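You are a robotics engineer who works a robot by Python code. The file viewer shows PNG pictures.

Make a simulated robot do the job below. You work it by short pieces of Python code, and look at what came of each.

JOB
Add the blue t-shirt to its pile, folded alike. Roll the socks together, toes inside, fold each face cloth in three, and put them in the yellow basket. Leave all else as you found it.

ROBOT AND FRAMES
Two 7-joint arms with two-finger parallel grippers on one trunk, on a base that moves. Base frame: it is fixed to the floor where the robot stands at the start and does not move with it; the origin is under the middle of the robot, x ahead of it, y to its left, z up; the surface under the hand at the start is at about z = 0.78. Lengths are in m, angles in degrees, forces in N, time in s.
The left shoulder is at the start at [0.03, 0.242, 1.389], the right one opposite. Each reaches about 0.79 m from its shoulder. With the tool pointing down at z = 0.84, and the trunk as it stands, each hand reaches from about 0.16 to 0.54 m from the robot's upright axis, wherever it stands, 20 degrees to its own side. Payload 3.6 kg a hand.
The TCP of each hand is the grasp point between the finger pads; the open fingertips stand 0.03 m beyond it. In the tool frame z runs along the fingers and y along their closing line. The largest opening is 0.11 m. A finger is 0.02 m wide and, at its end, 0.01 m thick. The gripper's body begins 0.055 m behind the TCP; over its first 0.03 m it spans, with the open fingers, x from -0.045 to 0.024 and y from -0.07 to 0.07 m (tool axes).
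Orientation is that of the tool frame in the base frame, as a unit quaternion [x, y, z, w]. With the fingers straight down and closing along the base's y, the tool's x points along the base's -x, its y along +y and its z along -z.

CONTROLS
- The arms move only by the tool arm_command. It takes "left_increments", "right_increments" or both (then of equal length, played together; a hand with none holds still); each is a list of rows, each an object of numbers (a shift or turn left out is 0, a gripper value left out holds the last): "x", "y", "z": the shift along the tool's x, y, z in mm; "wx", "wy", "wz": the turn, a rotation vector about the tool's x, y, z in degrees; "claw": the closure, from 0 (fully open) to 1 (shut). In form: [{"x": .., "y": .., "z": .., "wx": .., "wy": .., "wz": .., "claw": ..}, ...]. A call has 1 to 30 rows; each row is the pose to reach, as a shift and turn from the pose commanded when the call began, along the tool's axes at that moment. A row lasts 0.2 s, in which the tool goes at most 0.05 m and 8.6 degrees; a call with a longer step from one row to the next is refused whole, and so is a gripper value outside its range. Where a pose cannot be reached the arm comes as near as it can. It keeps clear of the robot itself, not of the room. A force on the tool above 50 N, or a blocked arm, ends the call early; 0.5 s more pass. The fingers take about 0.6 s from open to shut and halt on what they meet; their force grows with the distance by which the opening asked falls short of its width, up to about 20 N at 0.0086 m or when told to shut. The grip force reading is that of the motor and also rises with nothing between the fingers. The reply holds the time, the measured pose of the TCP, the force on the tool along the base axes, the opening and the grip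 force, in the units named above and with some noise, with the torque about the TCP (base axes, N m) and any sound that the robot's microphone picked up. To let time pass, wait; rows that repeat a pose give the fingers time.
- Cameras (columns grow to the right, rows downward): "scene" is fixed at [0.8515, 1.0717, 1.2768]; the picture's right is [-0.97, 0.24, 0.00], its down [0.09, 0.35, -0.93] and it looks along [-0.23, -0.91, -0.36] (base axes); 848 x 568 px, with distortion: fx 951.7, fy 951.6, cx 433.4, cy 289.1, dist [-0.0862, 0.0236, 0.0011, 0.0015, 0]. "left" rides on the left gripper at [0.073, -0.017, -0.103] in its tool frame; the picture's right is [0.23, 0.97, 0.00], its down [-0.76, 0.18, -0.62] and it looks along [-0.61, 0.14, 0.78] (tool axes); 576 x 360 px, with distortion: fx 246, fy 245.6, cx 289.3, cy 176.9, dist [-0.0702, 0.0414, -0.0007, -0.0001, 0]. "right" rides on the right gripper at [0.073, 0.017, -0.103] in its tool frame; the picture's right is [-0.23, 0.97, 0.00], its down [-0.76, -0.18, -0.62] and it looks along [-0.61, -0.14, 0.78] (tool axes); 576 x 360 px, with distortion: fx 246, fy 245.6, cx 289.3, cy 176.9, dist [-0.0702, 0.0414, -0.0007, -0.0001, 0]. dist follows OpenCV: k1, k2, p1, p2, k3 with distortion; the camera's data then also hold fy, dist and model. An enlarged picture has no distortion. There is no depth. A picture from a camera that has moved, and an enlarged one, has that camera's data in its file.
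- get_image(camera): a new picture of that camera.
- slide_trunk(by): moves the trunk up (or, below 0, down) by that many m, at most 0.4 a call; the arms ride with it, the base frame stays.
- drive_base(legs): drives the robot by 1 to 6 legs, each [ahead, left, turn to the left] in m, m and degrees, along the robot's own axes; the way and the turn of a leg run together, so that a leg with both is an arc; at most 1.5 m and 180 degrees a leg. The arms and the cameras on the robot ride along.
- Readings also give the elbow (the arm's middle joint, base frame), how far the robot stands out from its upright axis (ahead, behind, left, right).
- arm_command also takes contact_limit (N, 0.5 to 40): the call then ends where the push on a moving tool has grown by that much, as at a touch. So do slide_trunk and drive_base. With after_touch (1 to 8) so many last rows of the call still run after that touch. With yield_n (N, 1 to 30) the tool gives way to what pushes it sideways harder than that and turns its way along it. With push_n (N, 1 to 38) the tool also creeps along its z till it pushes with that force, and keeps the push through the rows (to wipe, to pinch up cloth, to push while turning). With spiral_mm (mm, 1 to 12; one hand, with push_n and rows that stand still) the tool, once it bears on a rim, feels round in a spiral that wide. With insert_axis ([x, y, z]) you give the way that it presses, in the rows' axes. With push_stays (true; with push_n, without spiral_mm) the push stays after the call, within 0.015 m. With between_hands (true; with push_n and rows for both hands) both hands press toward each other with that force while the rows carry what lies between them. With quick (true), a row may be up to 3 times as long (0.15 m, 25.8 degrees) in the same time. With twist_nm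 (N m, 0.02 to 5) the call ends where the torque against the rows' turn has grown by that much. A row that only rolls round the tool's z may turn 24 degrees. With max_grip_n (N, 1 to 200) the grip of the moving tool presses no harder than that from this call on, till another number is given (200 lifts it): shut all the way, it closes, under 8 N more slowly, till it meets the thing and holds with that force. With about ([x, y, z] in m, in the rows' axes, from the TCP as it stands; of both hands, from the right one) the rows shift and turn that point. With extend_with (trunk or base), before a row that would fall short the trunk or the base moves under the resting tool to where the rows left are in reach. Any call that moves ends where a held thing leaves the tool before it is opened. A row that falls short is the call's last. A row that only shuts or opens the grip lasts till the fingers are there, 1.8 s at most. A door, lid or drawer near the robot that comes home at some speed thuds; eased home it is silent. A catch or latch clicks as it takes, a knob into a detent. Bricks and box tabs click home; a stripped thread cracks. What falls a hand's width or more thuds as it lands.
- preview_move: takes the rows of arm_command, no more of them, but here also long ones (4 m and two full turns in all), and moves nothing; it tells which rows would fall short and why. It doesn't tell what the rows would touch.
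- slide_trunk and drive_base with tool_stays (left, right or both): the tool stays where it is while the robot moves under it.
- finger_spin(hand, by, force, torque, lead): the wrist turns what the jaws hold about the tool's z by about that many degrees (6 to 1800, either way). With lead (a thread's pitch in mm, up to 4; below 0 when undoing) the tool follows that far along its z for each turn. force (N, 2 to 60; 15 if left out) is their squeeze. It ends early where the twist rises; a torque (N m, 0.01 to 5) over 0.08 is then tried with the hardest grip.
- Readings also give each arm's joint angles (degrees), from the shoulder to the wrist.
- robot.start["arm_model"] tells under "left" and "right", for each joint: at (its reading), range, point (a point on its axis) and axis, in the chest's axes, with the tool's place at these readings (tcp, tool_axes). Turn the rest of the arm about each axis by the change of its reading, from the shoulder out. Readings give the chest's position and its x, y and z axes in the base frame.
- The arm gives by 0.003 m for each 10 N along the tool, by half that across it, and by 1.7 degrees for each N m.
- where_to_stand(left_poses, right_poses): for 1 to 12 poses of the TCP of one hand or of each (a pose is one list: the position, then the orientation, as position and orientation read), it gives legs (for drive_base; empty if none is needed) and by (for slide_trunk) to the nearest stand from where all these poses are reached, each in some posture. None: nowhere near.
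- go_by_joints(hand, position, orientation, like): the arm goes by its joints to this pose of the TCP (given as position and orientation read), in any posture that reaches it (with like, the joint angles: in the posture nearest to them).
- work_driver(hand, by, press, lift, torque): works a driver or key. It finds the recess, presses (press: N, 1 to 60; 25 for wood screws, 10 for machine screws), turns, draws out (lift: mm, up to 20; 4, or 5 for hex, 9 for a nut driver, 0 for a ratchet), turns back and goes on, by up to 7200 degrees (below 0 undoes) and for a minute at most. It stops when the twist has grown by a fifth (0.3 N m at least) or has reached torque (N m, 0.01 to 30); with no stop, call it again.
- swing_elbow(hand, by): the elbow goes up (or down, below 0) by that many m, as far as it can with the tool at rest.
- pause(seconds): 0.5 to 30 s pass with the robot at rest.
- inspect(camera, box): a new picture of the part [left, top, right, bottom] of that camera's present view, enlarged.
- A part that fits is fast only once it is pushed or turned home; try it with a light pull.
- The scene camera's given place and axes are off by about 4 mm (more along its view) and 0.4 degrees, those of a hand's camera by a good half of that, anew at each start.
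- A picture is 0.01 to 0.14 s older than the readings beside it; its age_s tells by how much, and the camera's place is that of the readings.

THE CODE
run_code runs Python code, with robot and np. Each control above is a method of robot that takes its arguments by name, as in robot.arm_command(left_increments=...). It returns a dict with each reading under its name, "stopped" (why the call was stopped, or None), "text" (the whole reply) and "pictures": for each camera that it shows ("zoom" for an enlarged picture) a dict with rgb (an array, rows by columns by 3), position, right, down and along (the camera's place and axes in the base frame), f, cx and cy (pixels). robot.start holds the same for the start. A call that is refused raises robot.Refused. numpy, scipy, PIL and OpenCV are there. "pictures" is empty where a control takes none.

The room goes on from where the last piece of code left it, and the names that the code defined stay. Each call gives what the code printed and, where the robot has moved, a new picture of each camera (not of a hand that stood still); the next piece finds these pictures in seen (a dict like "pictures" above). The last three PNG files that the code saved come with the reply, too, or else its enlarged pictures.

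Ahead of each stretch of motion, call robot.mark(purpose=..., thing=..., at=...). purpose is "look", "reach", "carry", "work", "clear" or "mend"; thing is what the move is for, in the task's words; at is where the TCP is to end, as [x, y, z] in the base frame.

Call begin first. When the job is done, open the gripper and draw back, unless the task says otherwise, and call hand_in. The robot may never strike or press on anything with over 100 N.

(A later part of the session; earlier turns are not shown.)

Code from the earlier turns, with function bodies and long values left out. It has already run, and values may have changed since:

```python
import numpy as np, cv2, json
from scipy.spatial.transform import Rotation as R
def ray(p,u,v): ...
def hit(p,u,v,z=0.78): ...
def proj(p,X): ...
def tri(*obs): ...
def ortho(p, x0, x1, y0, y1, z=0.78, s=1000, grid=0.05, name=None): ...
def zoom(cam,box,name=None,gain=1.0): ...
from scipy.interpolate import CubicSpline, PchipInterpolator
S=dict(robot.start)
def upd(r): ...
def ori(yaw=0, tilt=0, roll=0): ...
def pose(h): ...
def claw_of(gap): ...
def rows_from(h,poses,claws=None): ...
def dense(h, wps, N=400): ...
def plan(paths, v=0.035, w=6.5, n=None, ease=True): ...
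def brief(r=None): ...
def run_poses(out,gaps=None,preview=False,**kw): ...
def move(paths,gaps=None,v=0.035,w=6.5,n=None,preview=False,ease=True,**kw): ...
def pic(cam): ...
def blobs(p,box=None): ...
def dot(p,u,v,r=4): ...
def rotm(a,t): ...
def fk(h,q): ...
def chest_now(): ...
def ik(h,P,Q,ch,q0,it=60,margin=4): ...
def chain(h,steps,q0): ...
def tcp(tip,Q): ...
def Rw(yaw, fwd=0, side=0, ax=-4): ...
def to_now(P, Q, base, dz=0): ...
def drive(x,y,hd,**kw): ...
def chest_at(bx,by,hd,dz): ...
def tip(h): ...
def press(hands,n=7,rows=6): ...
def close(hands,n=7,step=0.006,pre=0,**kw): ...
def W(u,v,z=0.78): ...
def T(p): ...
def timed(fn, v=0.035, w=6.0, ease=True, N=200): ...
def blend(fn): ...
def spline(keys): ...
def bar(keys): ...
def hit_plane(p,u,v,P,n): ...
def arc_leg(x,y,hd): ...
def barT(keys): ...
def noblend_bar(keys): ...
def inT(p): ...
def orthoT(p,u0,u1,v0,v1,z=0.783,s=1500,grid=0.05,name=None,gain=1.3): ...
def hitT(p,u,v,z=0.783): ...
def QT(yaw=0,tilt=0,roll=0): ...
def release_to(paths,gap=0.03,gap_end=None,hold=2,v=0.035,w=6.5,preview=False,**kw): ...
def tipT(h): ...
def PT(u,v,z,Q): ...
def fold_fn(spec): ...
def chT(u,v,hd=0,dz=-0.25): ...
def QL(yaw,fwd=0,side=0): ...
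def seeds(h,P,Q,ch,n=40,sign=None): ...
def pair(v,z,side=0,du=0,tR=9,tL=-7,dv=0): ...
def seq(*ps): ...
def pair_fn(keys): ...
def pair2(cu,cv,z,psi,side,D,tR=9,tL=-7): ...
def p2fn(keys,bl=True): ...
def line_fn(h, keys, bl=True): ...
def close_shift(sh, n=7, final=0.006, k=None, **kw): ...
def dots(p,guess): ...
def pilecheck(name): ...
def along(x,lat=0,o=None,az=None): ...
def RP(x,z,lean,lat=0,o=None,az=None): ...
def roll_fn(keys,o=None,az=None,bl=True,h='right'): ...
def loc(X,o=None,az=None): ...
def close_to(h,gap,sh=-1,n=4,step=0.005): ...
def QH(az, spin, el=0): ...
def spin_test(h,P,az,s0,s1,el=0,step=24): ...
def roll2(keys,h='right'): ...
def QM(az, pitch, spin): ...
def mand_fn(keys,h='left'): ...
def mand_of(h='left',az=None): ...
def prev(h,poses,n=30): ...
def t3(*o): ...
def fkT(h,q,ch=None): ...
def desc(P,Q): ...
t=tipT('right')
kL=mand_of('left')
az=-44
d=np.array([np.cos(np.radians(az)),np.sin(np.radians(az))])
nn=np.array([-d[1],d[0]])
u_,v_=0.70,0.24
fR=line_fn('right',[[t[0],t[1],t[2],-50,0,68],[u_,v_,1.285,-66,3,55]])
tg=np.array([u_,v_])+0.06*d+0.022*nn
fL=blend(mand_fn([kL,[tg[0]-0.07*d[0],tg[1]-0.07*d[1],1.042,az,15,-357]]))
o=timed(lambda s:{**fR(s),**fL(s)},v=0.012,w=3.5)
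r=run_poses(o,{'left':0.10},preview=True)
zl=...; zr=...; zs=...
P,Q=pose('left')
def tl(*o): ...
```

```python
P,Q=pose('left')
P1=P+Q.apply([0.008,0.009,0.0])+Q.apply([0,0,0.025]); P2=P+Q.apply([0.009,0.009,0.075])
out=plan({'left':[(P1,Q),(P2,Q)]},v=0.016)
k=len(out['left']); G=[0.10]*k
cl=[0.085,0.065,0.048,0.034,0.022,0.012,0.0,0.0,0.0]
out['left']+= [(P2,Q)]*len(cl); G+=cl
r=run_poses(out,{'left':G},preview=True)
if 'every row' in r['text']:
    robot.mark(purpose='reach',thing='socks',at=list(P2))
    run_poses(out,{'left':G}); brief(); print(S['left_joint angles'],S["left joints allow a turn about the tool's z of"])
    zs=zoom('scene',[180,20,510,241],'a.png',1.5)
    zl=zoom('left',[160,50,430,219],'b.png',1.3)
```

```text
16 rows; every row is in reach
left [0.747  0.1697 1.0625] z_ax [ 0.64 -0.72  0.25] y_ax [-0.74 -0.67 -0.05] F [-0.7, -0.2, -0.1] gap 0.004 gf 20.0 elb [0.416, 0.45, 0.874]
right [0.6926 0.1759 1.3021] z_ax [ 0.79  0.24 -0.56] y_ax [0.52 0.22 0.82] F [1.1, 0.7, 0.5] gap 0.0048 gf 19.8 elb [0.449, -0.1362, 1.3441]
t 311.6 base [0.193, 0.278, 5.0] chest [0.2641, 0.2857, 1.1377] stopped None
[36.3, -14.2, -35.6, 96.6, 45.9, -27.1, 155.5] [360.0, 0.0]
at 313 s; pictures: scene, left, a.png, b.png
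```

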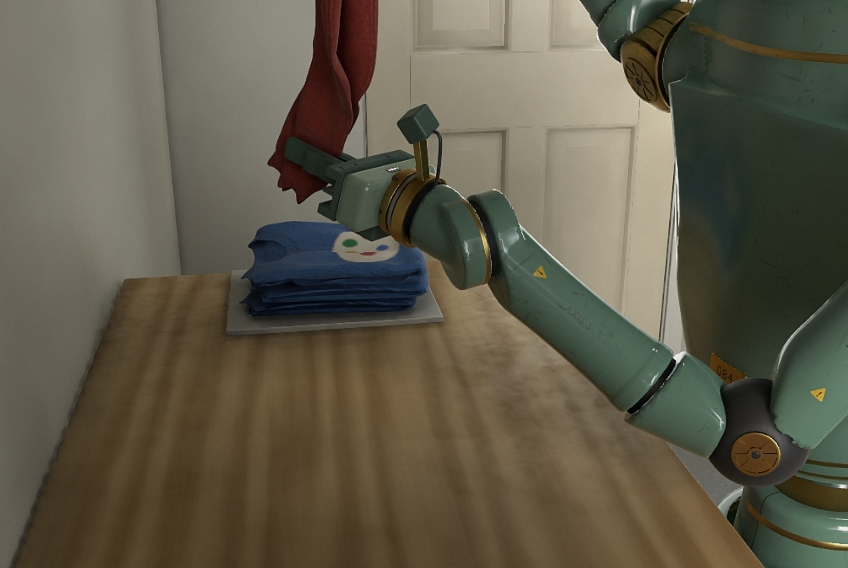

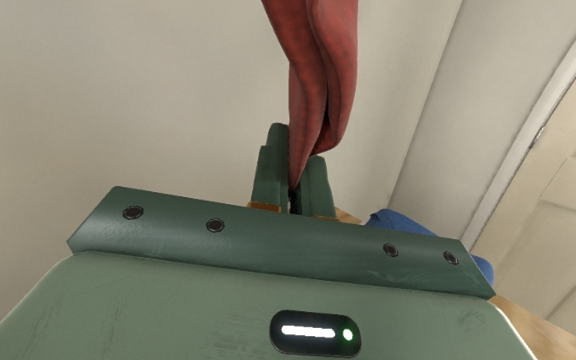

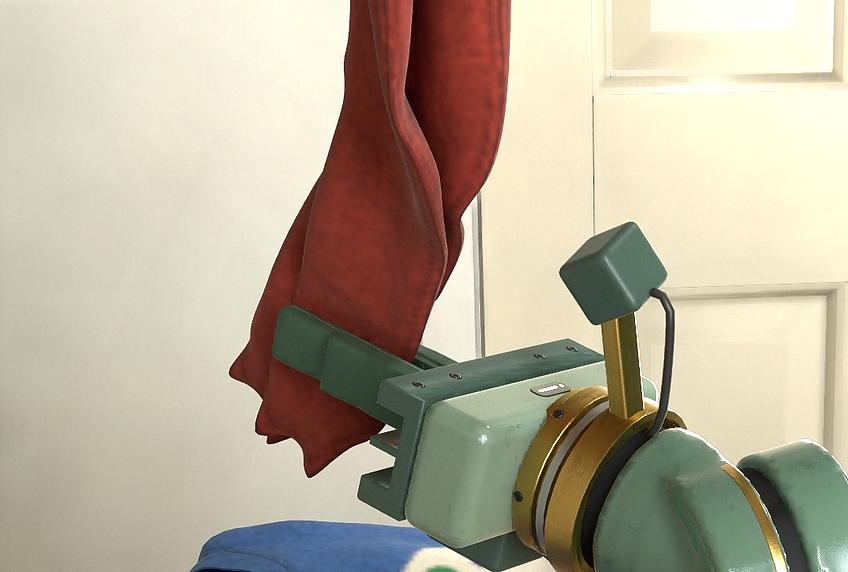

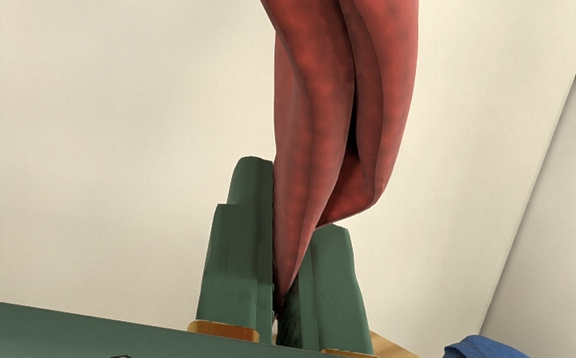

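```python
kL=mand_of('left'); kL[5]-=360; print(np.round(kL,3))
for name,k1 in (('stay',kL[:5]),('level',[0.75,0.23,1.0,-44,0]),('near',[0.70,0.27,0.98,-40,0]),('near2',[0.70,0.27,0.98,-40,-10]),('near3',[0.70,0.30,1.0,-30,5])):
    f=mand_fn([kL,list(k1)+[kL[5]+280],list(k1)+[kL[5]+560]])
    A=[f(s)['left'] for s in np.linspace(0,1,29)[1:]]
    print(name,prev('left',A)[:200])
```

```text
[   0.752    0.208    1.07   -43.91    14.699 -357.209]
stay left hand would fall short: row 10, 11, 12, 13, 14, 15, 16, 17, 28 (row 10: the arm would meet the robot's body; short by 0.0 m and 142.0 degrees; another posture of the arm reaches the last pose; wit
level left hand would fall short: row 10, 11, 12, 13, 14, 15, 16, 17, 18, 28 (row 10: the arm would meet the robot's body; short by 0.002 m and 136.0 degrees; another posture of the arm reaches the last pos
near left hand would fall short: row 9, 10, 11, 12, 13, 14, 15, 16, 17, 18, 27, 28 (row 9: the arm would meet the robot's body; short by 0.003 m and 150.0 degrees; another posture of the arm reaches the la
near2 left hand would fall short: row 9, 10, 11, 12, 13, 14, 15, 16, 17, 18, 19, 27, 28 (row 9: the arm would meet the robot's body; short by 0.004 m and 161.0 degrees; another posture of the arm reaches th
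near3 left hand would fall short: row 9, 10, 11, 12, 13, 14, 15, 16, 17, 18, 19, 27, 28 (row 9: the arm would meet the robot's body; short by 0.003 m and 142.0 degrees; another posture of the arm reaches th
at 319 s; pictures: scene
```

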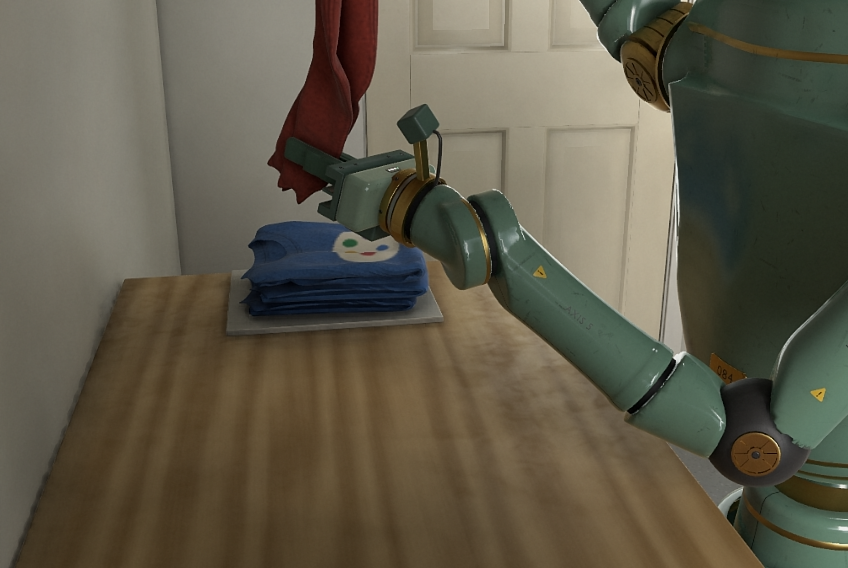

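```python
def rows_from(h,poses,claws=None):
    p0,r0=pose(h); out=[]; wp=np.zeros(3)
    for i,(p,r) in enumerate(poses):
        d_=r0.inv().apply(np.array(p)-p0)*1000; w=(r0.inv()*r).as_rotvec(degrees=True)
        n_=np.linalg.norm(w)
        if n_>1e-6: w=min([w+w/n_*360*k for k in (-2,-1,0,1,2)],key=lambda a:np.linalg.norm(a-wp))
        wp=w
        row=dict(x=d_[0],y=d_[1],z=d_[2],wx=w[0],wy=w[1],wz=w[2])
        row={k:round(float(v),2) for k,v in row.items()}
        if claws is not None and claws[i] is not None: row['claw']=round(float(claws[i]),4)
        out.append(row)
    return out
for name,k1 in (('stay',kL[:5]),('shift',[0.71,0.27,1.02,kL[3],kL[4]]),('shift2',[0.72,0.24,1.0,kL[3],kL[4]])):
    f=mand_fn([kL,list(k1)+[kL[5]+280],list(k1)+[kL[5]+560]])
    A=[f(s)['left'] for s in np.linspace(0,1,29)[1:]]
    print(name,prev('left',A)[:260])
```

```text
stay every row is in reach
shift every row is in reach
shift2 every row is in reach
at 324 s; pictures: scene
```

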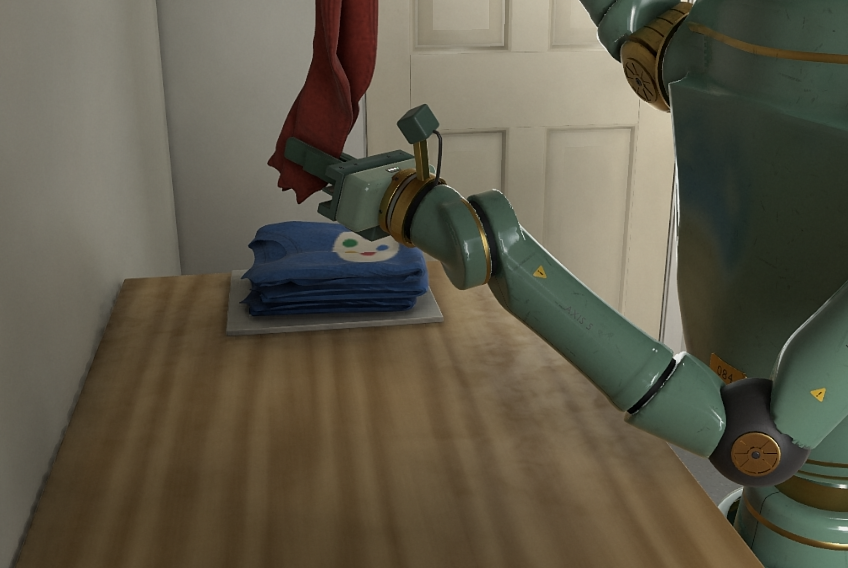

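```python
def taut(spin,D,off,hx=0.010,hy=0.0165,t1=0.003,t2=0.0085):
    # cross-section seen from behind: (right, up). The band leaves the slot at the top and wraps anticlockwise as the hand turns clockwise
    th=np.radians(spin); Rm=np.array([[np.cos(th),np.sin(th)],[-np.sin(th),np.cos(th)]])
    cs=[(0,hx)]
    for k in range(3):
        t_=t1+(t2-t1)*k; e=t_*0.75
        cs+=[(-hy-e,hx+e),(-hy-e,-hx-e),(hy+e,-hx-e),(hy+e,hx+e)]
    cs=[Rm@np.array(c_) for c_ in cs]; F=np.array([off,D]); L=0; turn=0
    angs=[90+90*i for i in range(len(cs))]   # direction of each side, anticlockwise from up, at spin 0
    for i in range(len(cs)-1):
        dv=F-cs[i]; a=np.degrees(np.arctan2(-dv[0],dv[1]))
        if spin+a<=angs[i]-(15 if i==0 else 0): return L+np.linalg.norm(dv)
        L+=np.linalg.norm(cs[i+1]-cs[i])
from scipy.optimize import brentq
Pm,Qm=pose('left'); ax=Qm.apply([0,0,1]); tipm=Pm+0.03*ax
rt=np.cross(ax,[0,0,1]); rt/=np.linalg.norm(rt); up=np.cross(rt,ax)
rel=tip('right')-tipm; x0,off0,D0=rel@ax,rel@rt,rel@up; print(x0,off0,D0)
L0=taut(0,D0,off0); print(L0)
def feed(sp,L=L0-0.004):
    a=min(1,sp/300); off=off0+(0.015-off0)*a; x=x0+(-0.028-x0)*a
    D=brentq(lambda D:taut(sp,D,off)-(L0+(L-L0)*min(1,sp/60)),0.03,0.3)
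    return x,off,D
for sp in range(0,421,30): print(sp,np.round(feed(sp),3))
```

```text
-0.002970656167047255 0.014016005045257837 0.2231402697212857
0.21360061557563711
0 [-0.003  0.014  0.223]
30 [-0.005  0.014  0.22 ]
60 [-0.008  0.014  0.215]
90 [-0.01   0.014  0.209]
120 [-0.013  0.014  0.201]
150 [-0.015  0.015  0.189]
180 [-0.018  0.015  0.178]
210 [-0.02   0.015  0.167]
240 [-0.023  0.015  0.156]
270 [-0.025  0.015  0.147]
300 [-0.028  0.015  0.139]
330 [-0.028  0.015  0.127]
360 [-0.028  0.015  0.116]
390 [-0.028  0.015  0.105]
420 [-0.028  0.015  0.094]
at 324 s; pictures: none, as the robot has not moved
```

```python
def windpose(sp):
    x,off,D=feed(sp); a=min(1,sp/300)
    tp=T(tipm+ax*x+rt*off+up*D)
    return {'left':(Pm,Qm*R.from_euler('z',sp,degrees=True)),'right':PT(*tp,QT(-66+22*a,3+10*a,55-10*a))}
def wind(s0,s1,step=8.0):
    k=int(np.ceil((s1-s0)/step))+2; w_=np.ones(k); w_[0]=w_[-1]=0.35; w_[1]=w_[-2]=0.75
    ss=s0+(s1-s0)*np.cumsum(w_)/w_.sum(); Fs=[windpose(s) for s in ss]
    return {h:[f[h] for f in Fs] for h in ('left','right')}
o=wind(0,200,12)
r=run_poses(o,preview=True)
if 'every row' in r['text']:
    robot.mark(purpose='work',thing='socks',at=list(Pm))
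    run_poses(o); brief(); print(S['left_joint angles'])
    zs=zoom('scene',[180,20,510,241],'a.png',1.5)
```

```text
19 rows; every row is in reach
left [0.747  0.1692 1.0622] z_ax [ 0.64 -0.72  0.26] y_ax [0.63 0.69 0.37] F [-0.8, -0.1, 0.0] gap 0.0042 gf 19.9 elb [0.517, 0.5701, 0.959]
right [0.6934 0.1758 1.2505] z_ax [ 0.68  0.33 -0.66] y_ax [0.48 0.48 0.73] F [1.0, 0.2, -0.5] gap 0.0048 gf 19.6 elb [0.4749, -0.153, 1.3059]
t 331.1 base [0.193, 0.278, 5.0] chest [0.2642, 0.2858, 1.1373] stopped None
[65.7, 8.1, -71.5, 96.4, -33.2, -27.0, 73.4]
at 331 s; pictures: scene, right, left, a.png
```

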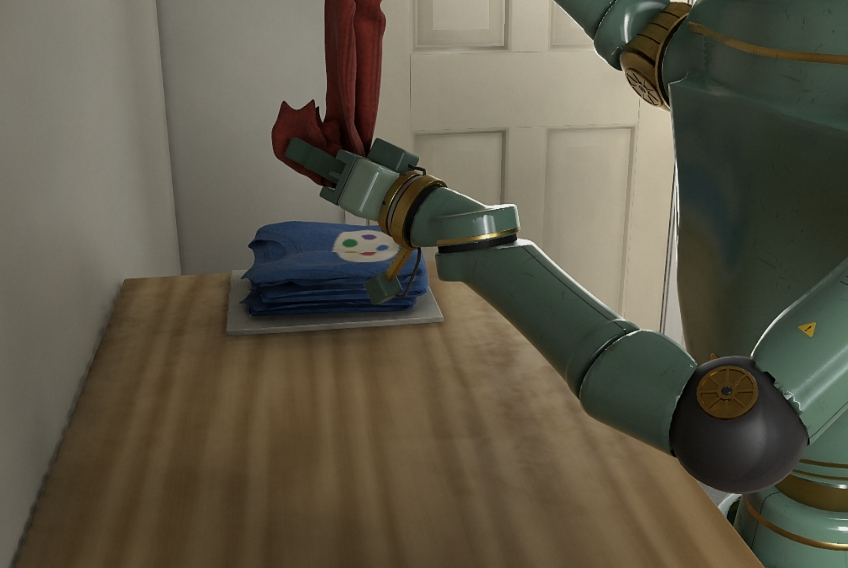

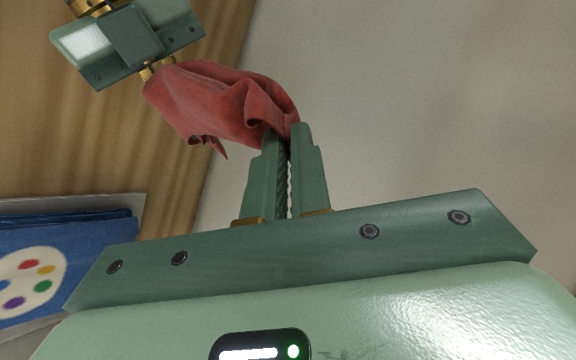

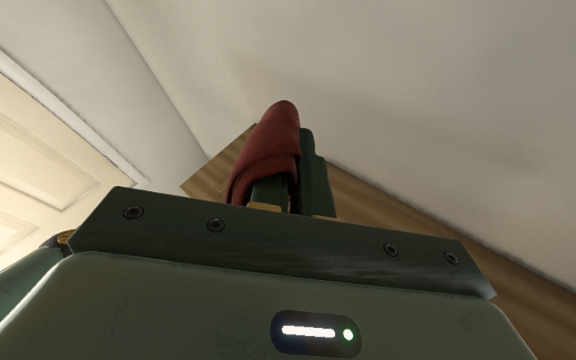

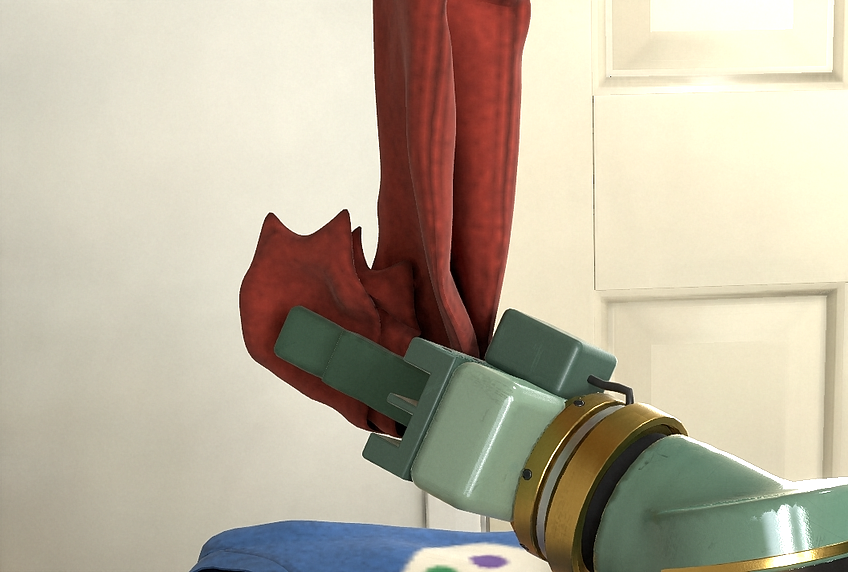

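```python
xs=PchipInterpolator([200,250,320,400],[-0.0197,0.022,0.022,0.0])
def windpose(sp):
    x,off,D=feed(sp); a=min(1,sp/300); x=float(xs(sp)); D-=0.004*min(1,(sp-200)/50)
    tp=T(tipm+ax*x+rt*off+up*D)
    return {'left':(Pm,Qm*R.from_euler('z',sp,degrees=True)),'right':PT(*tp,QT(-66+22*a,3+10*a,55-10*a))}
o=wind(200,330,10)
r=run_poses(o,preview=True)
if 'every row' in r['text']:
    robot.mark(purpose='work',thing='socks',at=list(Pm))
    run_poses(o); brief(); print(S['left_joint angles'])
    zs=zoom('scene',[180,20,510,241],'a.png',1.5)
    zl=zoom('left',[160,50,430,219],'b.png',1.5)
```

```text
15 rows; every row is in reach
left [0.7468 0.1703 1.0626] z_ax [ 0.64 -0.72  0.25] y_ax [-0.74 -0.51  0.44] F [0.0, -0.4, 2.3] gap 0.0042 gf 20.3 elb [0.571, 0.5711, 1.122]
right [0.7288 0.1359 1.2147] z_ax [ 0.63  0.35 -0.69] y_ax [0.43 0.59 0.69] F [0.1, 0.4, -2.4] gap 0.005 gf 20.2 elb [0.481, -0.1771, 1.2651]
t 334.5 base [0.193, 0.278, 5.0] chest [0.2644, 0.2857, 1.137] stopped None
[101.2, 7.3, -111.8, 96.9, -29.4, -59.5, -2.2]
at 335 s; pictures: scene, right, left, a.png, b.png
```

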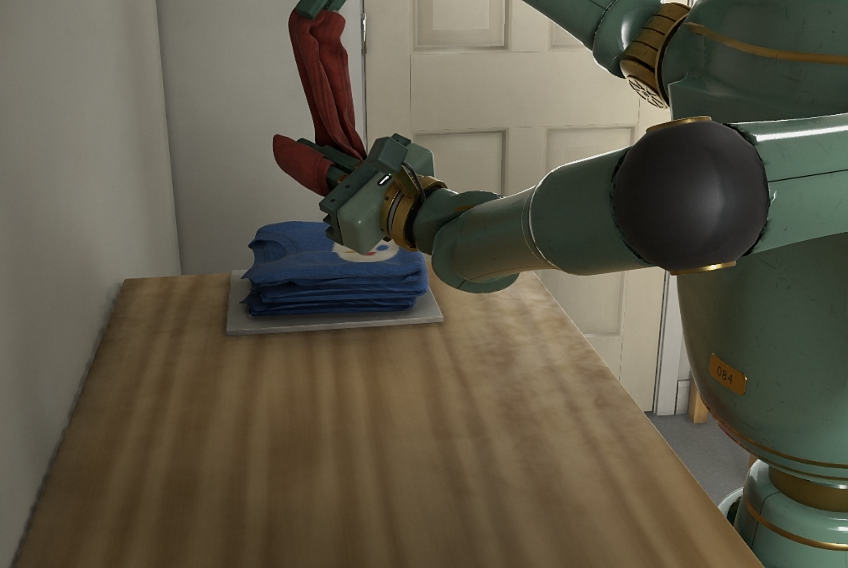

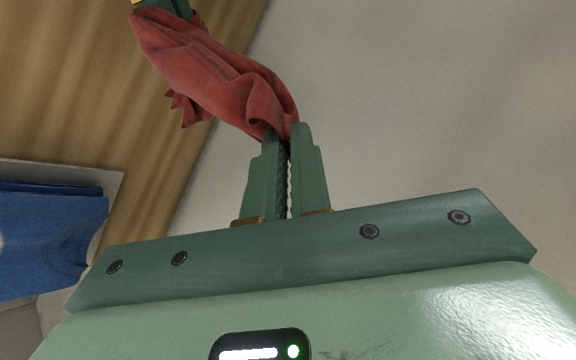

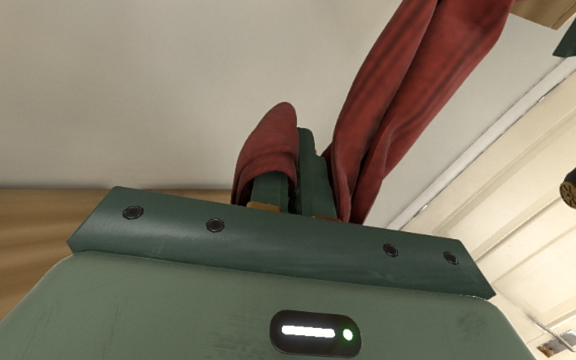

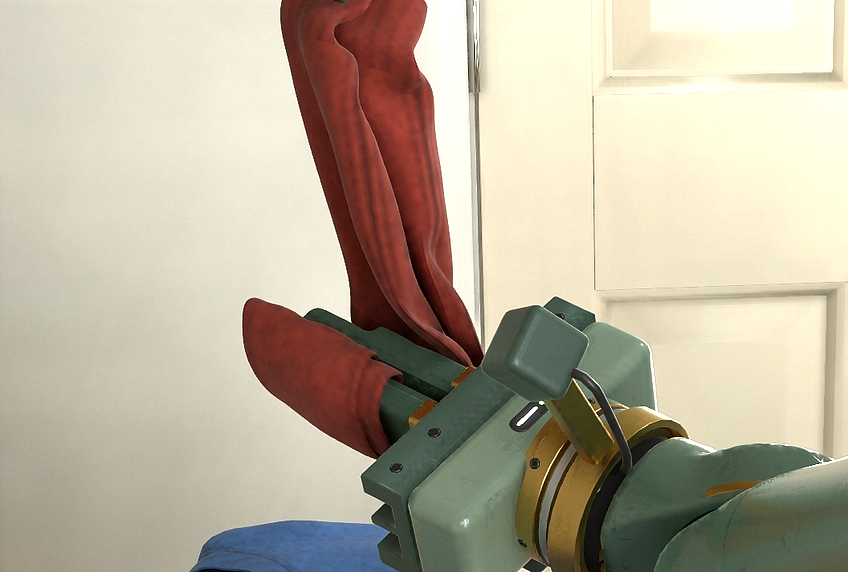

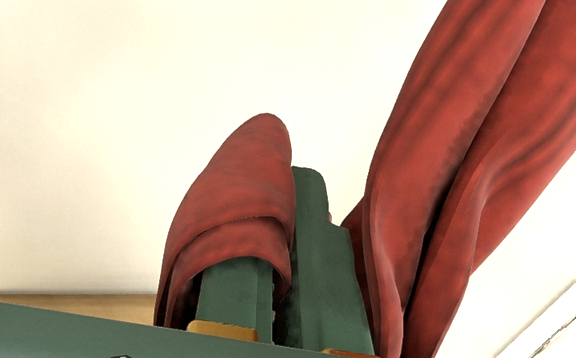

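```python
def mframe(h='left'):
    P_,Q_=pose(h); a_=Q_.apply([0,0,1]); r_=np.cross(a_,[0,0,1]); r_/=np.linalg.norm(r_); return P_+0.03*a_,a_,r_,np.cross(r_,a_)
rel=tip('right')-tipm; x1,off1,D1=rel@ax,rel@rt,rel@up; L1=taut(330,D1,off1); print(x1,off1,D1,L1)
phi0=np.degrees(np.arctan2(-off1,D1)); Qr0=pose('right')[1]
def over(s,sp1=380,phi1=95):
    sp=330+(sp1-330)*min(1,s/0.6); phi=np.radians(phi0+(phi1-phi0)*s); L=L1-0.010*min(1,3*s)
    rho=brentq(lambda r_:taut(sp,r_*np.cos(phi),-r_*np.sin(phi))-L,0.035,0.3)
    x=x1+(0.0-x1)*min(1,1.5*s)
    tp=T(tipm+ax*x-rt*rho*np.sin(phi)+up*rho*np.cos(phi))
    return {'left':(Pm,Qm*R.from_euler('z',sp,degrees=True)),'right':PT(*tp,QT(-44,13-10*s,45-15*s))}
for s in np.linspace(0,1,6):
    P_,Q_=over(s)['right']; rel=P_+0.03*Q_.apply([0,0,1])-tipm; print(np.round([rel@ax,rel@rt,rel@up],3))
o=timed(over,v=0.015,w=7)
r=run_poses(o,preview=True)
```

```text
0.020765078609302216 0.014946382806029817 0.12255529281668692 0.20489559814921873
[0.021 0.015 0.123]
[ 0.015 -0.024  0.101]
[ 0.008 -0.047  0.071]
[ 0.002 -0.059  0.043]
[-0.    -0.063  0.017]
[-0.    -0.055 -0.005]
14 rows; every row is in reach
at 335 s; pictures: scene
```

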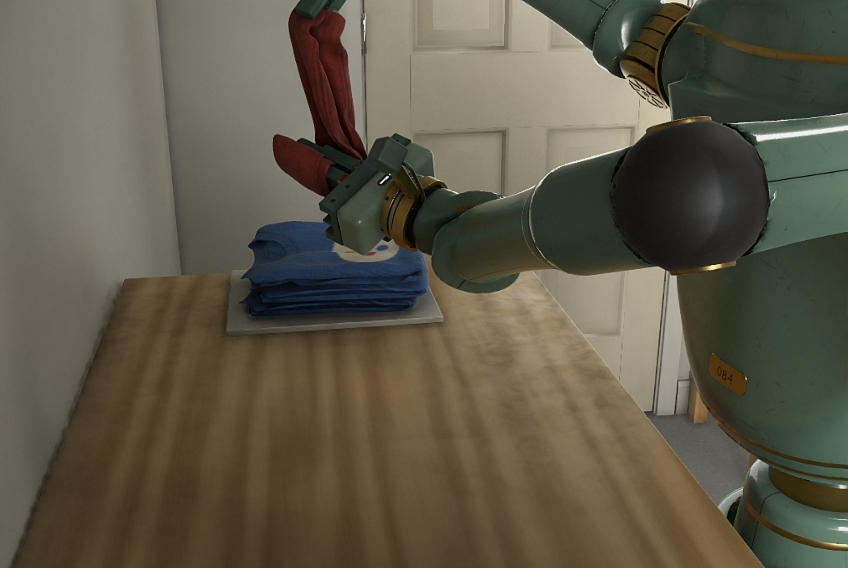

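```python
def over(s,sp1=380,phi1=72):
    sp=330+(sp1-330)*min(1,s/0.7); phi=np.radians(phi0+(phi1-phi0)*s); L=L1-0.008*min(1,3*s)-0.011*s
    rho=brentq(lambda r_:taut(sp,r_*np.cos(phi),-r_*np.sin(phi))-L,0.035,0.3)
    x=x1+(0.0-x1)*min(1,1.5*s)
    tp=T(tipm+ax*x-rt*rho*np.sin(phi)+up*rho*np.cos(phi))
    return {'left':(Pm,Qm*R.from_euler('z',sp,degrees=True)),'right':PT(*tp,QT(-44,13-10*s,45-10*s))}
P_,Q_=over(1)['right']; rel=P_+0.03*Q_.apply([0,0,1])-tipm; print(np.round([rel@ax,rel@rt,rel@up],3))
o=timed(over,v=0.014,w=7)
r=run_poses(o,preview=True)
if 'every row' in r['text']:
    robot.mark(purpose='work',thing='socks',at=list(P_))
    run_poses(o); brief(); print(S['left_joint angles'])
    zs=zoom('scene',[180,20,510,241],'a.png',1.5)
    zl=zoom('left',[160,50,430,219],'b.png',1.5)
```

```text
[-0.    -0.054  0.018]
13 rows; every row is in reach
left [0.7471 0.1696 1.0625] z_ax [ 0.64 -0.72  0.25] y_ax [-0.63 -0.69 -0.37] F [0.3, -0.1, -0.3] gap 0.0042 gf 20.5 elb [0.57, 0.54, 1.1792]
right [0.7904 0.176  1.1129] z_ax [ 0.46  0.35 -0.82] y_ax [0.59 0.57 0.58] F [-0.7, -0.2, 0.2] gap 0.0048 gf 20.2 elb [0.5408, -0.1291, 1.2452]
t 337.4 base [0.193, 0.278, 5.0] chest [0.265, 0.2858, 1.1365] stopped None
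[112.8, 1.1, -125.0, 97.1, -20.7, -70.8, -36.0]
at 337 s; pictures: scene, right, left, a.png, b.png
```

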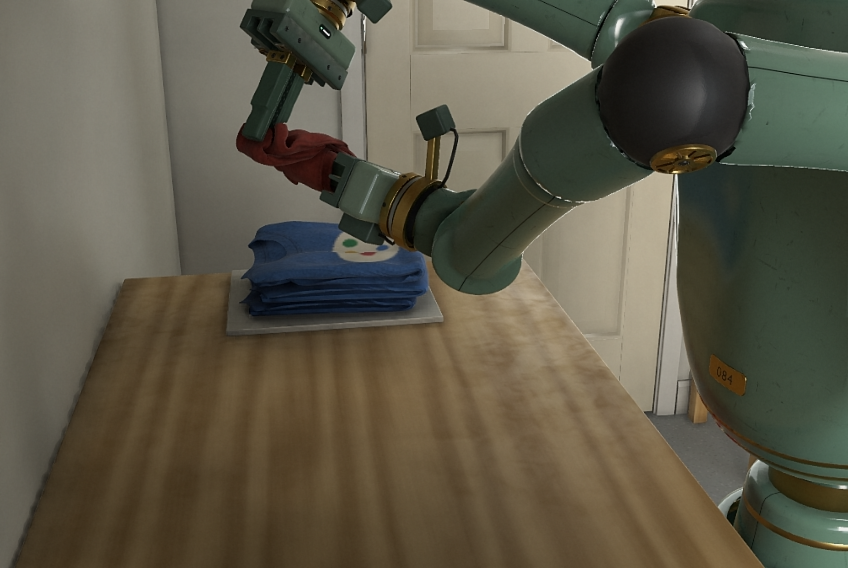

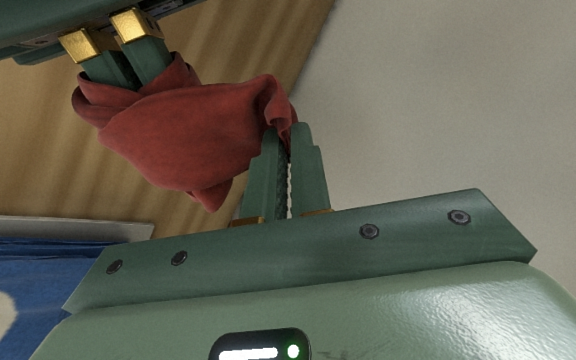

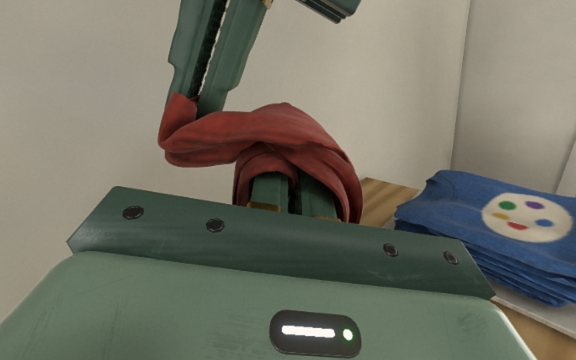

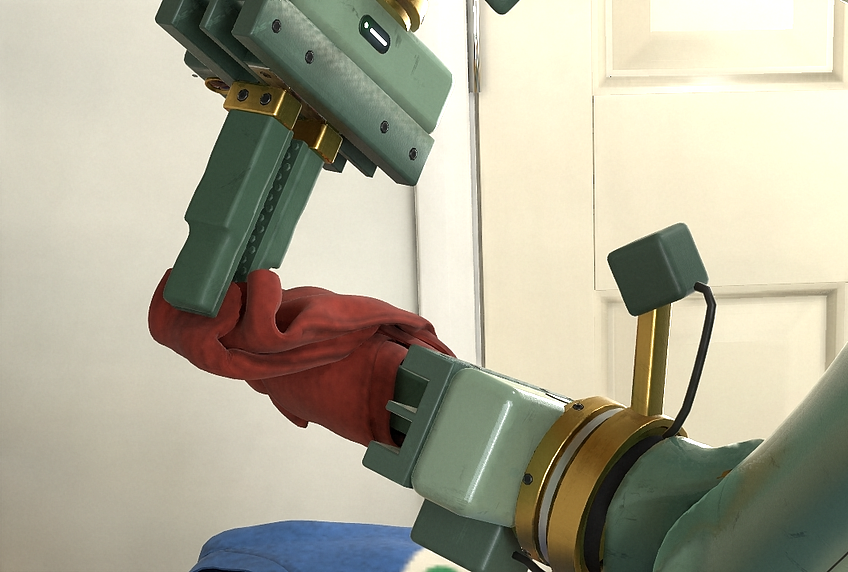

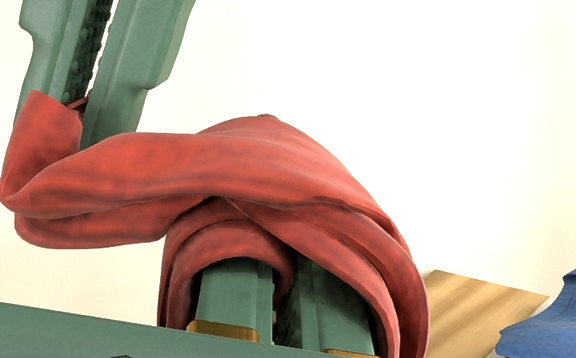

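```python
def MP(x,off,D,Q_): return PT(*T(tipm+ax*x+rt*off+up*D),Q_)
p0,q0=pose('right'); y=q0.apply([0,1,0]); g0=S['right_finger_gap']
outp=[];G=[]
for a in (0.5,1.0,1.0):
    g=g0+(0.03-g0)*a; outp.append((p0+y*(g-g0)/2*0.6+np.array([0,0,-0.006])*a,q0)); G.append(g)
rel=outp[-1][0]+0.03*q0.apply([0,0,1])-tipm; k_=[rel@ax,rel@rt,rel@up]
fs=spline([k_+[3,35],[0.0,-0.06,0.04,3,26],[0.004,-0.035,0.058,3,16],[0.006,-0.008,0.055,3,8]])
o2=timed(lambda s:{'right':(lambda k:MP(k[0],k[1],k[2],QT(-44,k[3],k[4])))(fs(s))},v=0.016,w=5)['right']
G+=list(np.interp(np.arange(len(o2)),[1,len(o2)-1],[0.03,0.085]))
print(prev('right',outp+o2+[MP(0.0,0,-0.018,QT(-44,3,5))]))
```

```text
every row is in reach
at 337 s; pictures: scene
```

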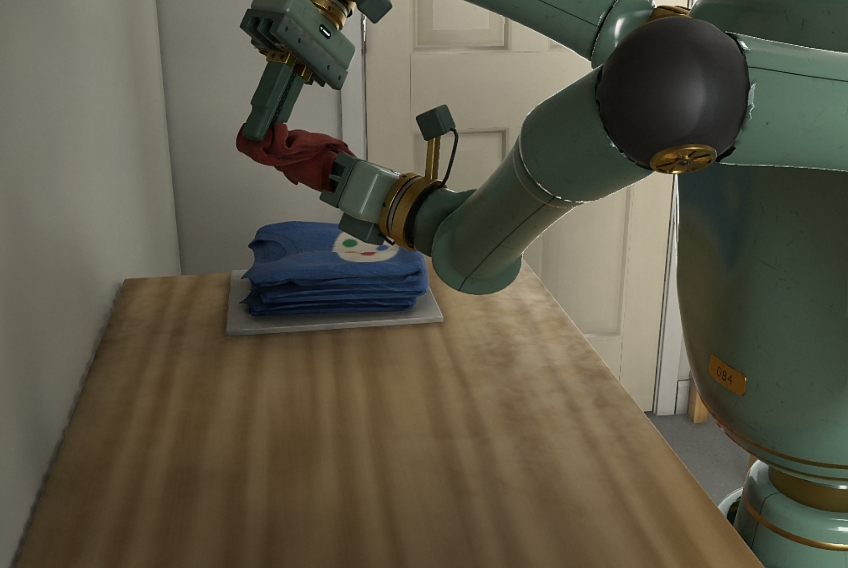

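```python
robot.mark(purpose='work',thing='socks',at=list(o2[-1][0]))
run_poses({'right':outp+o2},{'right':G}); brief()
zs=zoom('scene',[180,40,510,261],'a.png',1.5)
zl=zoom('left',[130,50,430,238],'b.png',1.5)
zr=zoom('right',[130,20,430,208],'c.png',1.5)
```

```text
left [0.7469 0.1697 1.0625] z_ax [ 0.64 -0.72  0.25] y_ax [-0.63 -0.69 -0.37] F [-0.6, -0.5, -0.2] gap 0.0042 gf 19.9 elb [0.57, 0.54, 1.1792]
right [0.7628 0.1574 1.1542] z_ax [ 0.14  0.05 -0.99] y_ax [0.73 0.67 0.14] F [0.2, -0.2, 0.0] gap 0.0851 gf 0.0 elb [0.5451, -0.0671, 1.3011]
t 340.0 base [0.193, 0.278, 5.0] chest [0.265, 0.2859, 1.1365] stopped None
at 340 s; pictures: scene, right, a.png, b.png, c.png
```

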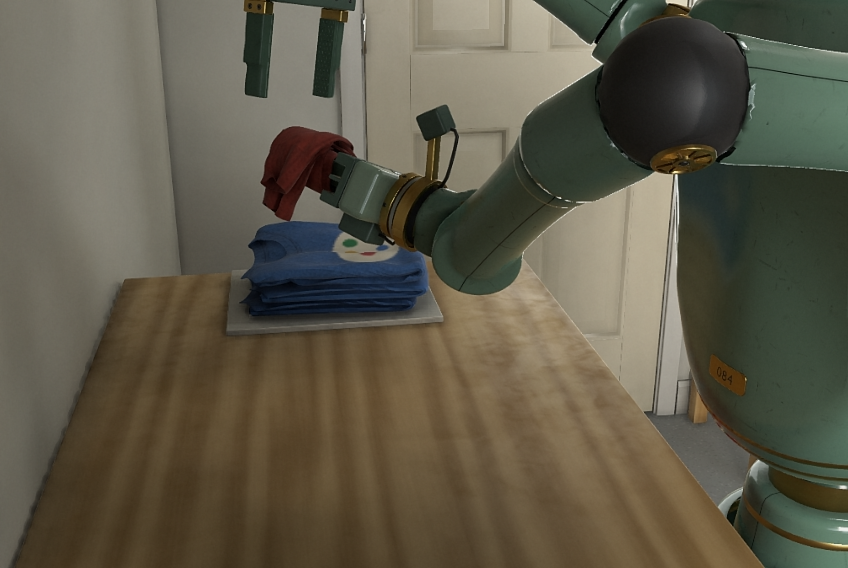

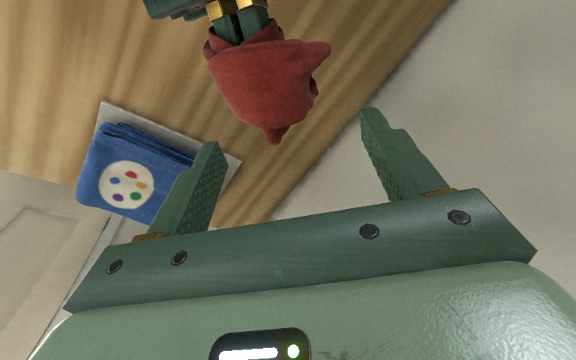

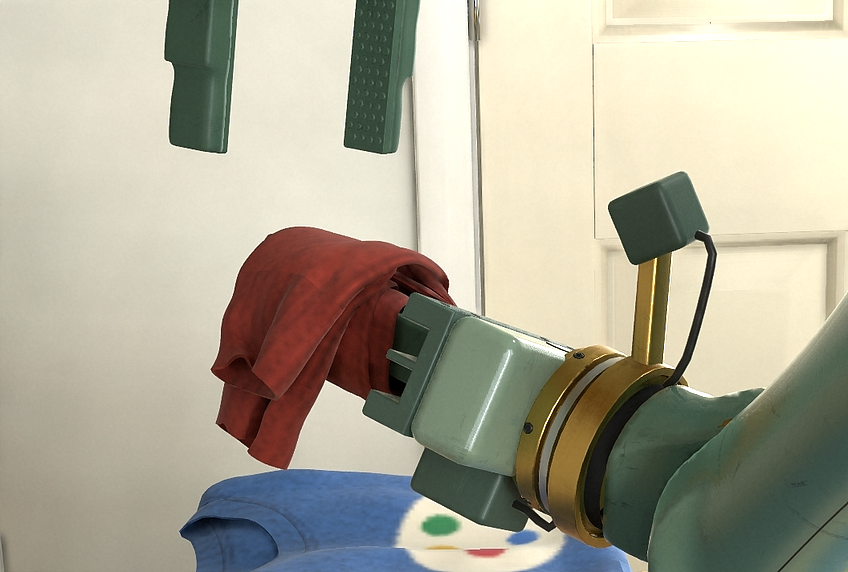

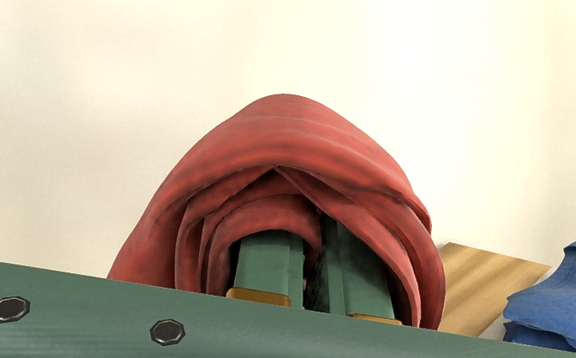

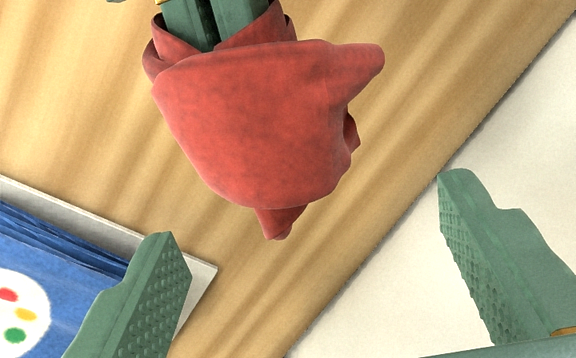

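```python
def onpl(p,px,py,n_,dist):
    o_,d_=ray(p,px,py); t_=((tipm+n_*dist-o_)@n_)/(d_@n_); X=o_+t_*d_-tipm; return np.round([X@ax,X@rt,X@up],3)
for nm,px,py,of in [('outer cuff far',213,372,-0.04),('outer cuff near',278,398,-0.05),('inner cuff far',217,422,-0.03),('inner cuff near',285,467,-0.04),('top far',260,240,-0.015),('near edge mid',345,310,-0.035)]:
    print(nm,onpl(zs,px,py,rt,of))
for nm,px,py,D in [('toe tip',282,238,0.0),('band far edge',275,208,0.02),('band near edge',250,45,0.028),('right heel',143,62,0.0),('left cuff',383,58,-0.03),('left cuff2',358,140,-0.03),('far left',335,190,0.005),('far right',215,190,0.005)]:
    print(nm,onpl(zr,px,py,up,D))
```

```text
outer cuff far [-0.006 -0.04  -0.022]
outer cuff near [-0.047 -0.05  -0.013]
inner cuff far [-0.002 -0.03  -0.047]
inner cuff near [-0.047 -0.04  -0.044]
top far [ 0.002 -0.015  0.024]
near edge mid [-0.059 -0.035  0.024]
toe tip [ 0.025  0.003 -0.   ]
band far edge [0.006 0.001 0.02 ]
band near edge [-0.05  -0.006  0.028]
right heel [-0.056  0.035  0.   ]
left cuff [-0.035 -0.063 -0.03 ]
left cuff2 [-0.003 -0.045 -0.03 ]
far left [ 0.009 -0.025  0.005]
far right [-0.005  0.024  0.005]
at 340 s; pictures: none, as the robot has not moved
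```

```python
Qg=QT(-44,5,3)
Pg,_=MP(-0.016,-0.004,-0.024,Qg)
o=plan({'right':[MP(-0.008,-0.013,0.02,QT(-44,4,5)),MP(-0.016,-0.010,-0.024,Qg)],'left':[(Pm,Qm*R.from_euler('z',372,degrees=True)),(Pm,Qm*R.from_euler('z',366,degrees=True))]},v=0.015)
k=len(o['right']); GR=[0.085]*k; GL=[None]*k
for a,gl in zip((0.3,0.6,0.85,1,1,1),(None,None,0.014,0.014,0.014,0.014)):
    o['right'].append(MP(-0.016,-0.010+0.006*a,-0.024,Qg)); o['left'].append(o['left'][-1]); GR.append(0.085+(0.052-0.085)*a); GL.append(gl)
r=run_poses(o,{'right':GR,'left':GL},preview=True)
if 'every row' in r['text']:
    robot.mark(purpose='reach',thing='socks',at=list(Pg))
    run_poses(o,{'right':GR,'left':GL}); brief()
    zs=zoom('scene',[180,40,510,261],'a.png',1.5)
    zl=zoom('left',[130,50,430,238],'b.png',1.5)
    zr=zoom('right',[130,20,430,208],'c.png',1.5)
```

```text
14 rows; every row is in reach
left [0.7489 0.1703 1.0626] z_ax [ 0.65 -0.72  0.26] y_ax [-0.71 -0.69 -0.15] F [3.7, 3.4, 0.5] gap 0.0102 gf 0.1 elb [0.5711, 0.548, 1.1652]
right [0.7591 0.1584 1.0725] z_ax [ 0.09 -0.04 -1.  ] y_ax [0.75 0.67 0.04] F [-4.3, -4.4, -0.2] gap 0.0539 gf 5.4 elb [0.5629, -0.0629, 1.2749]
t 343.5 base [0.193, 0.278, 5.0] chest [0.2647, 0.2859, 1.1371] stopped None
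at 344 s; pictures: scene, right, left, a.png, b.png, c.png
```

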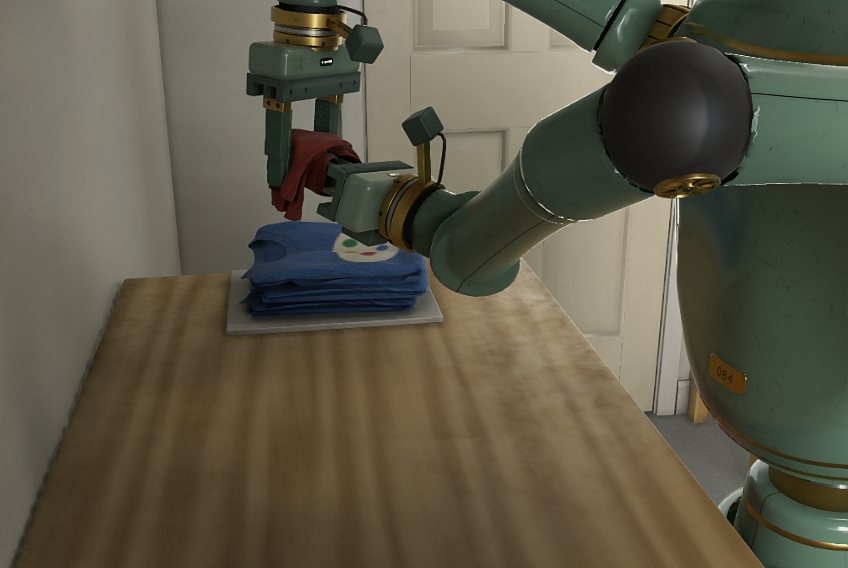

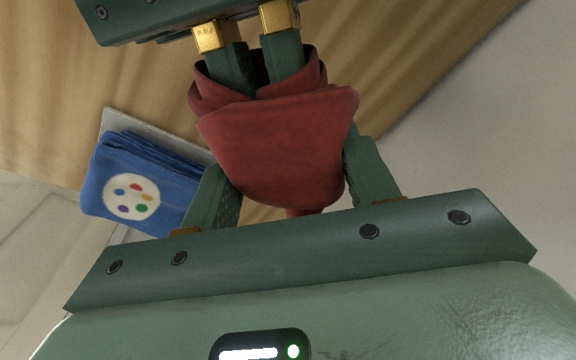

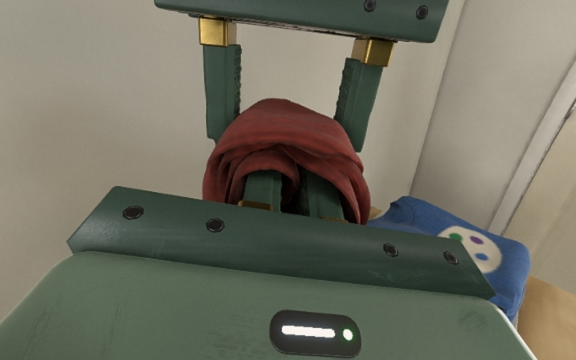

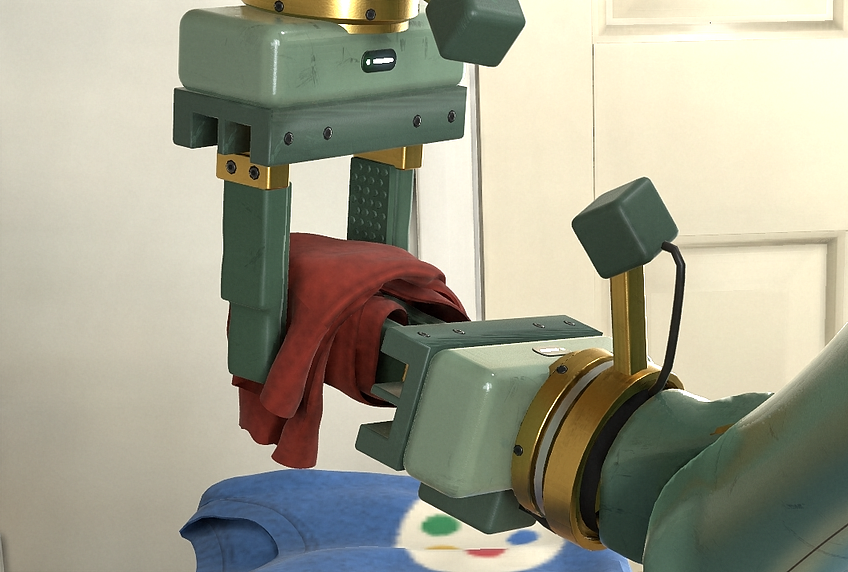

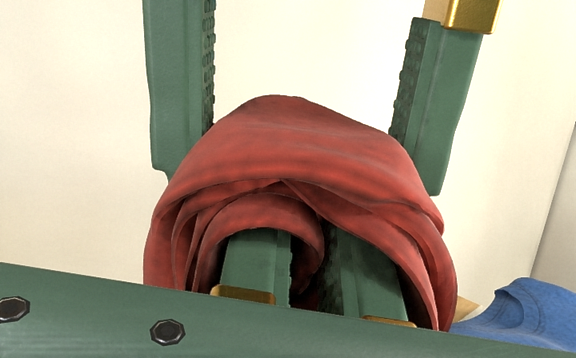

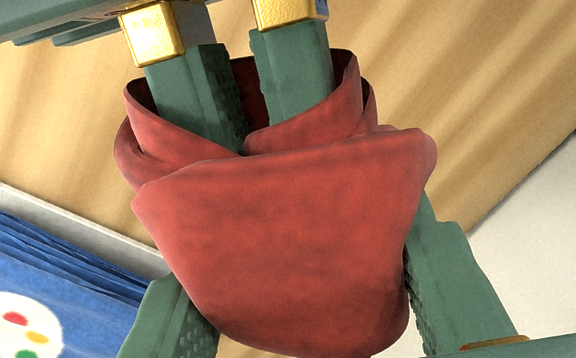

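```python
p0,q0=pose('right')
tg=MP(-0.016,0.0015,-0.024,Qg)
run_poses({'right':[tg]*4,'left':[(Pm,Qm*R.from_euler('z',366,degrees=True))]*4}); brief()
zl=zoom('left',[130,50,430,238],'b.png',1.5)
zr=zoom('right',[130,40,430,228],'c.png',1.5)
```

```text
left [0.7461 0.1684 1.0628] z_ax [ 0.64 -0.73  0.25] y_ax [-0.72 -0.68 -0.15] F [1.7, -1.0, -0.3] gap 0.0105 gf 0.1 elb [0.5709, 0.5481, 1.1669]
right [0.7562 0.1559 1.0728] z_ax [ 0.1  -0.03 -0.99] y_ax [0.74 0.67 0.06] F [-2.2, 0.4, -0.1] gap 0.0536 gf 4.6 elb [0.5611, -0.0681, 1.275]
t 344.5 base [0.193, 0.278, 5.0] chest [0.2646, 0.2858, 1.1371] stopped None
at 345 s; pictures: scene, b.png, c.png
```

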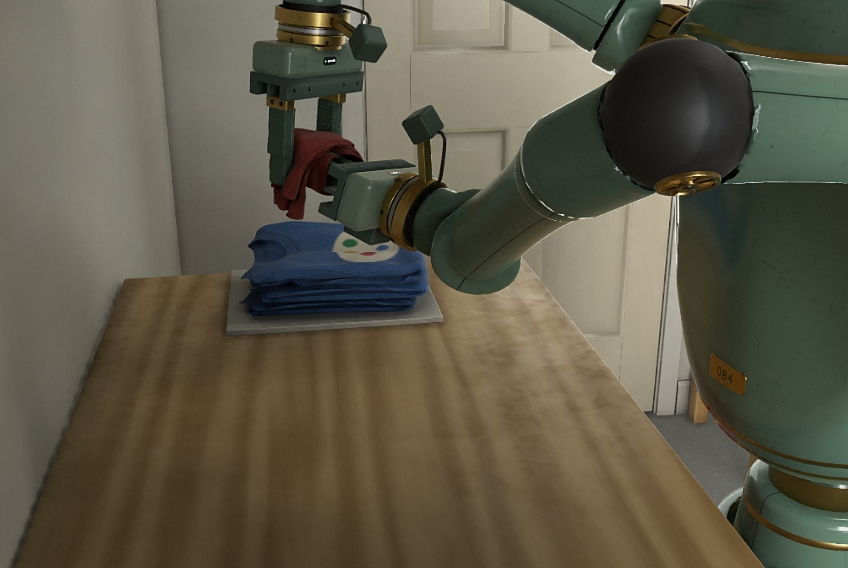

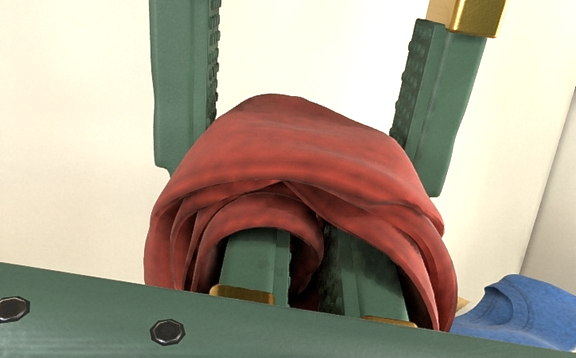

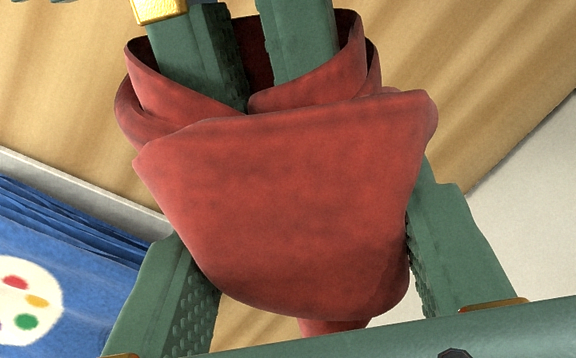

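```python
Ql=Qm*R.from_euler('z',366,degrees=True)
o={'right':[tg]*7,'left':[(Pm,Ql)]*2+[(Pm-ax*a,Ql) for a in (0.003,0.006,0.009,0.012,0.012)]}
robot.mark(purpose='work',thing='socks',at=list(Pm-ax*0.10))
run_poses(o,{'right':[0.0555]*7}); brief()
zl=zoom('left',[130,50,430,238],'b.png',1.5)
zr=zoom('right',[130,40,430,228],'c.png',1.5)
```

```text
left [0.7385 0.1782 1.059 ] z_ax [ 0.64 -0.72  0.26] y_ax [-0.71 -0.68 -0.15] F [-1.4, -1.5, -0.2] gap 0.0124 gf 0.1 elb [0.571, 0.5569, 1.1631]
right [0.7568 0.1549 1.0727] z_ax [ 0.09 -0.03 -1.  ] y_ax [0.75 0.66 0.05] F [0.3, 1.0, -0.2] gap 0.055 gf 0.7 elb [0.5611, -0.0681, 1.275]
t 346.0 base [0.193, 0.278, 5.0] chest [0.2647, 0.286, 1.1371] stopped None
at 346 s; pictures: scene, left, b.png, c.png
```

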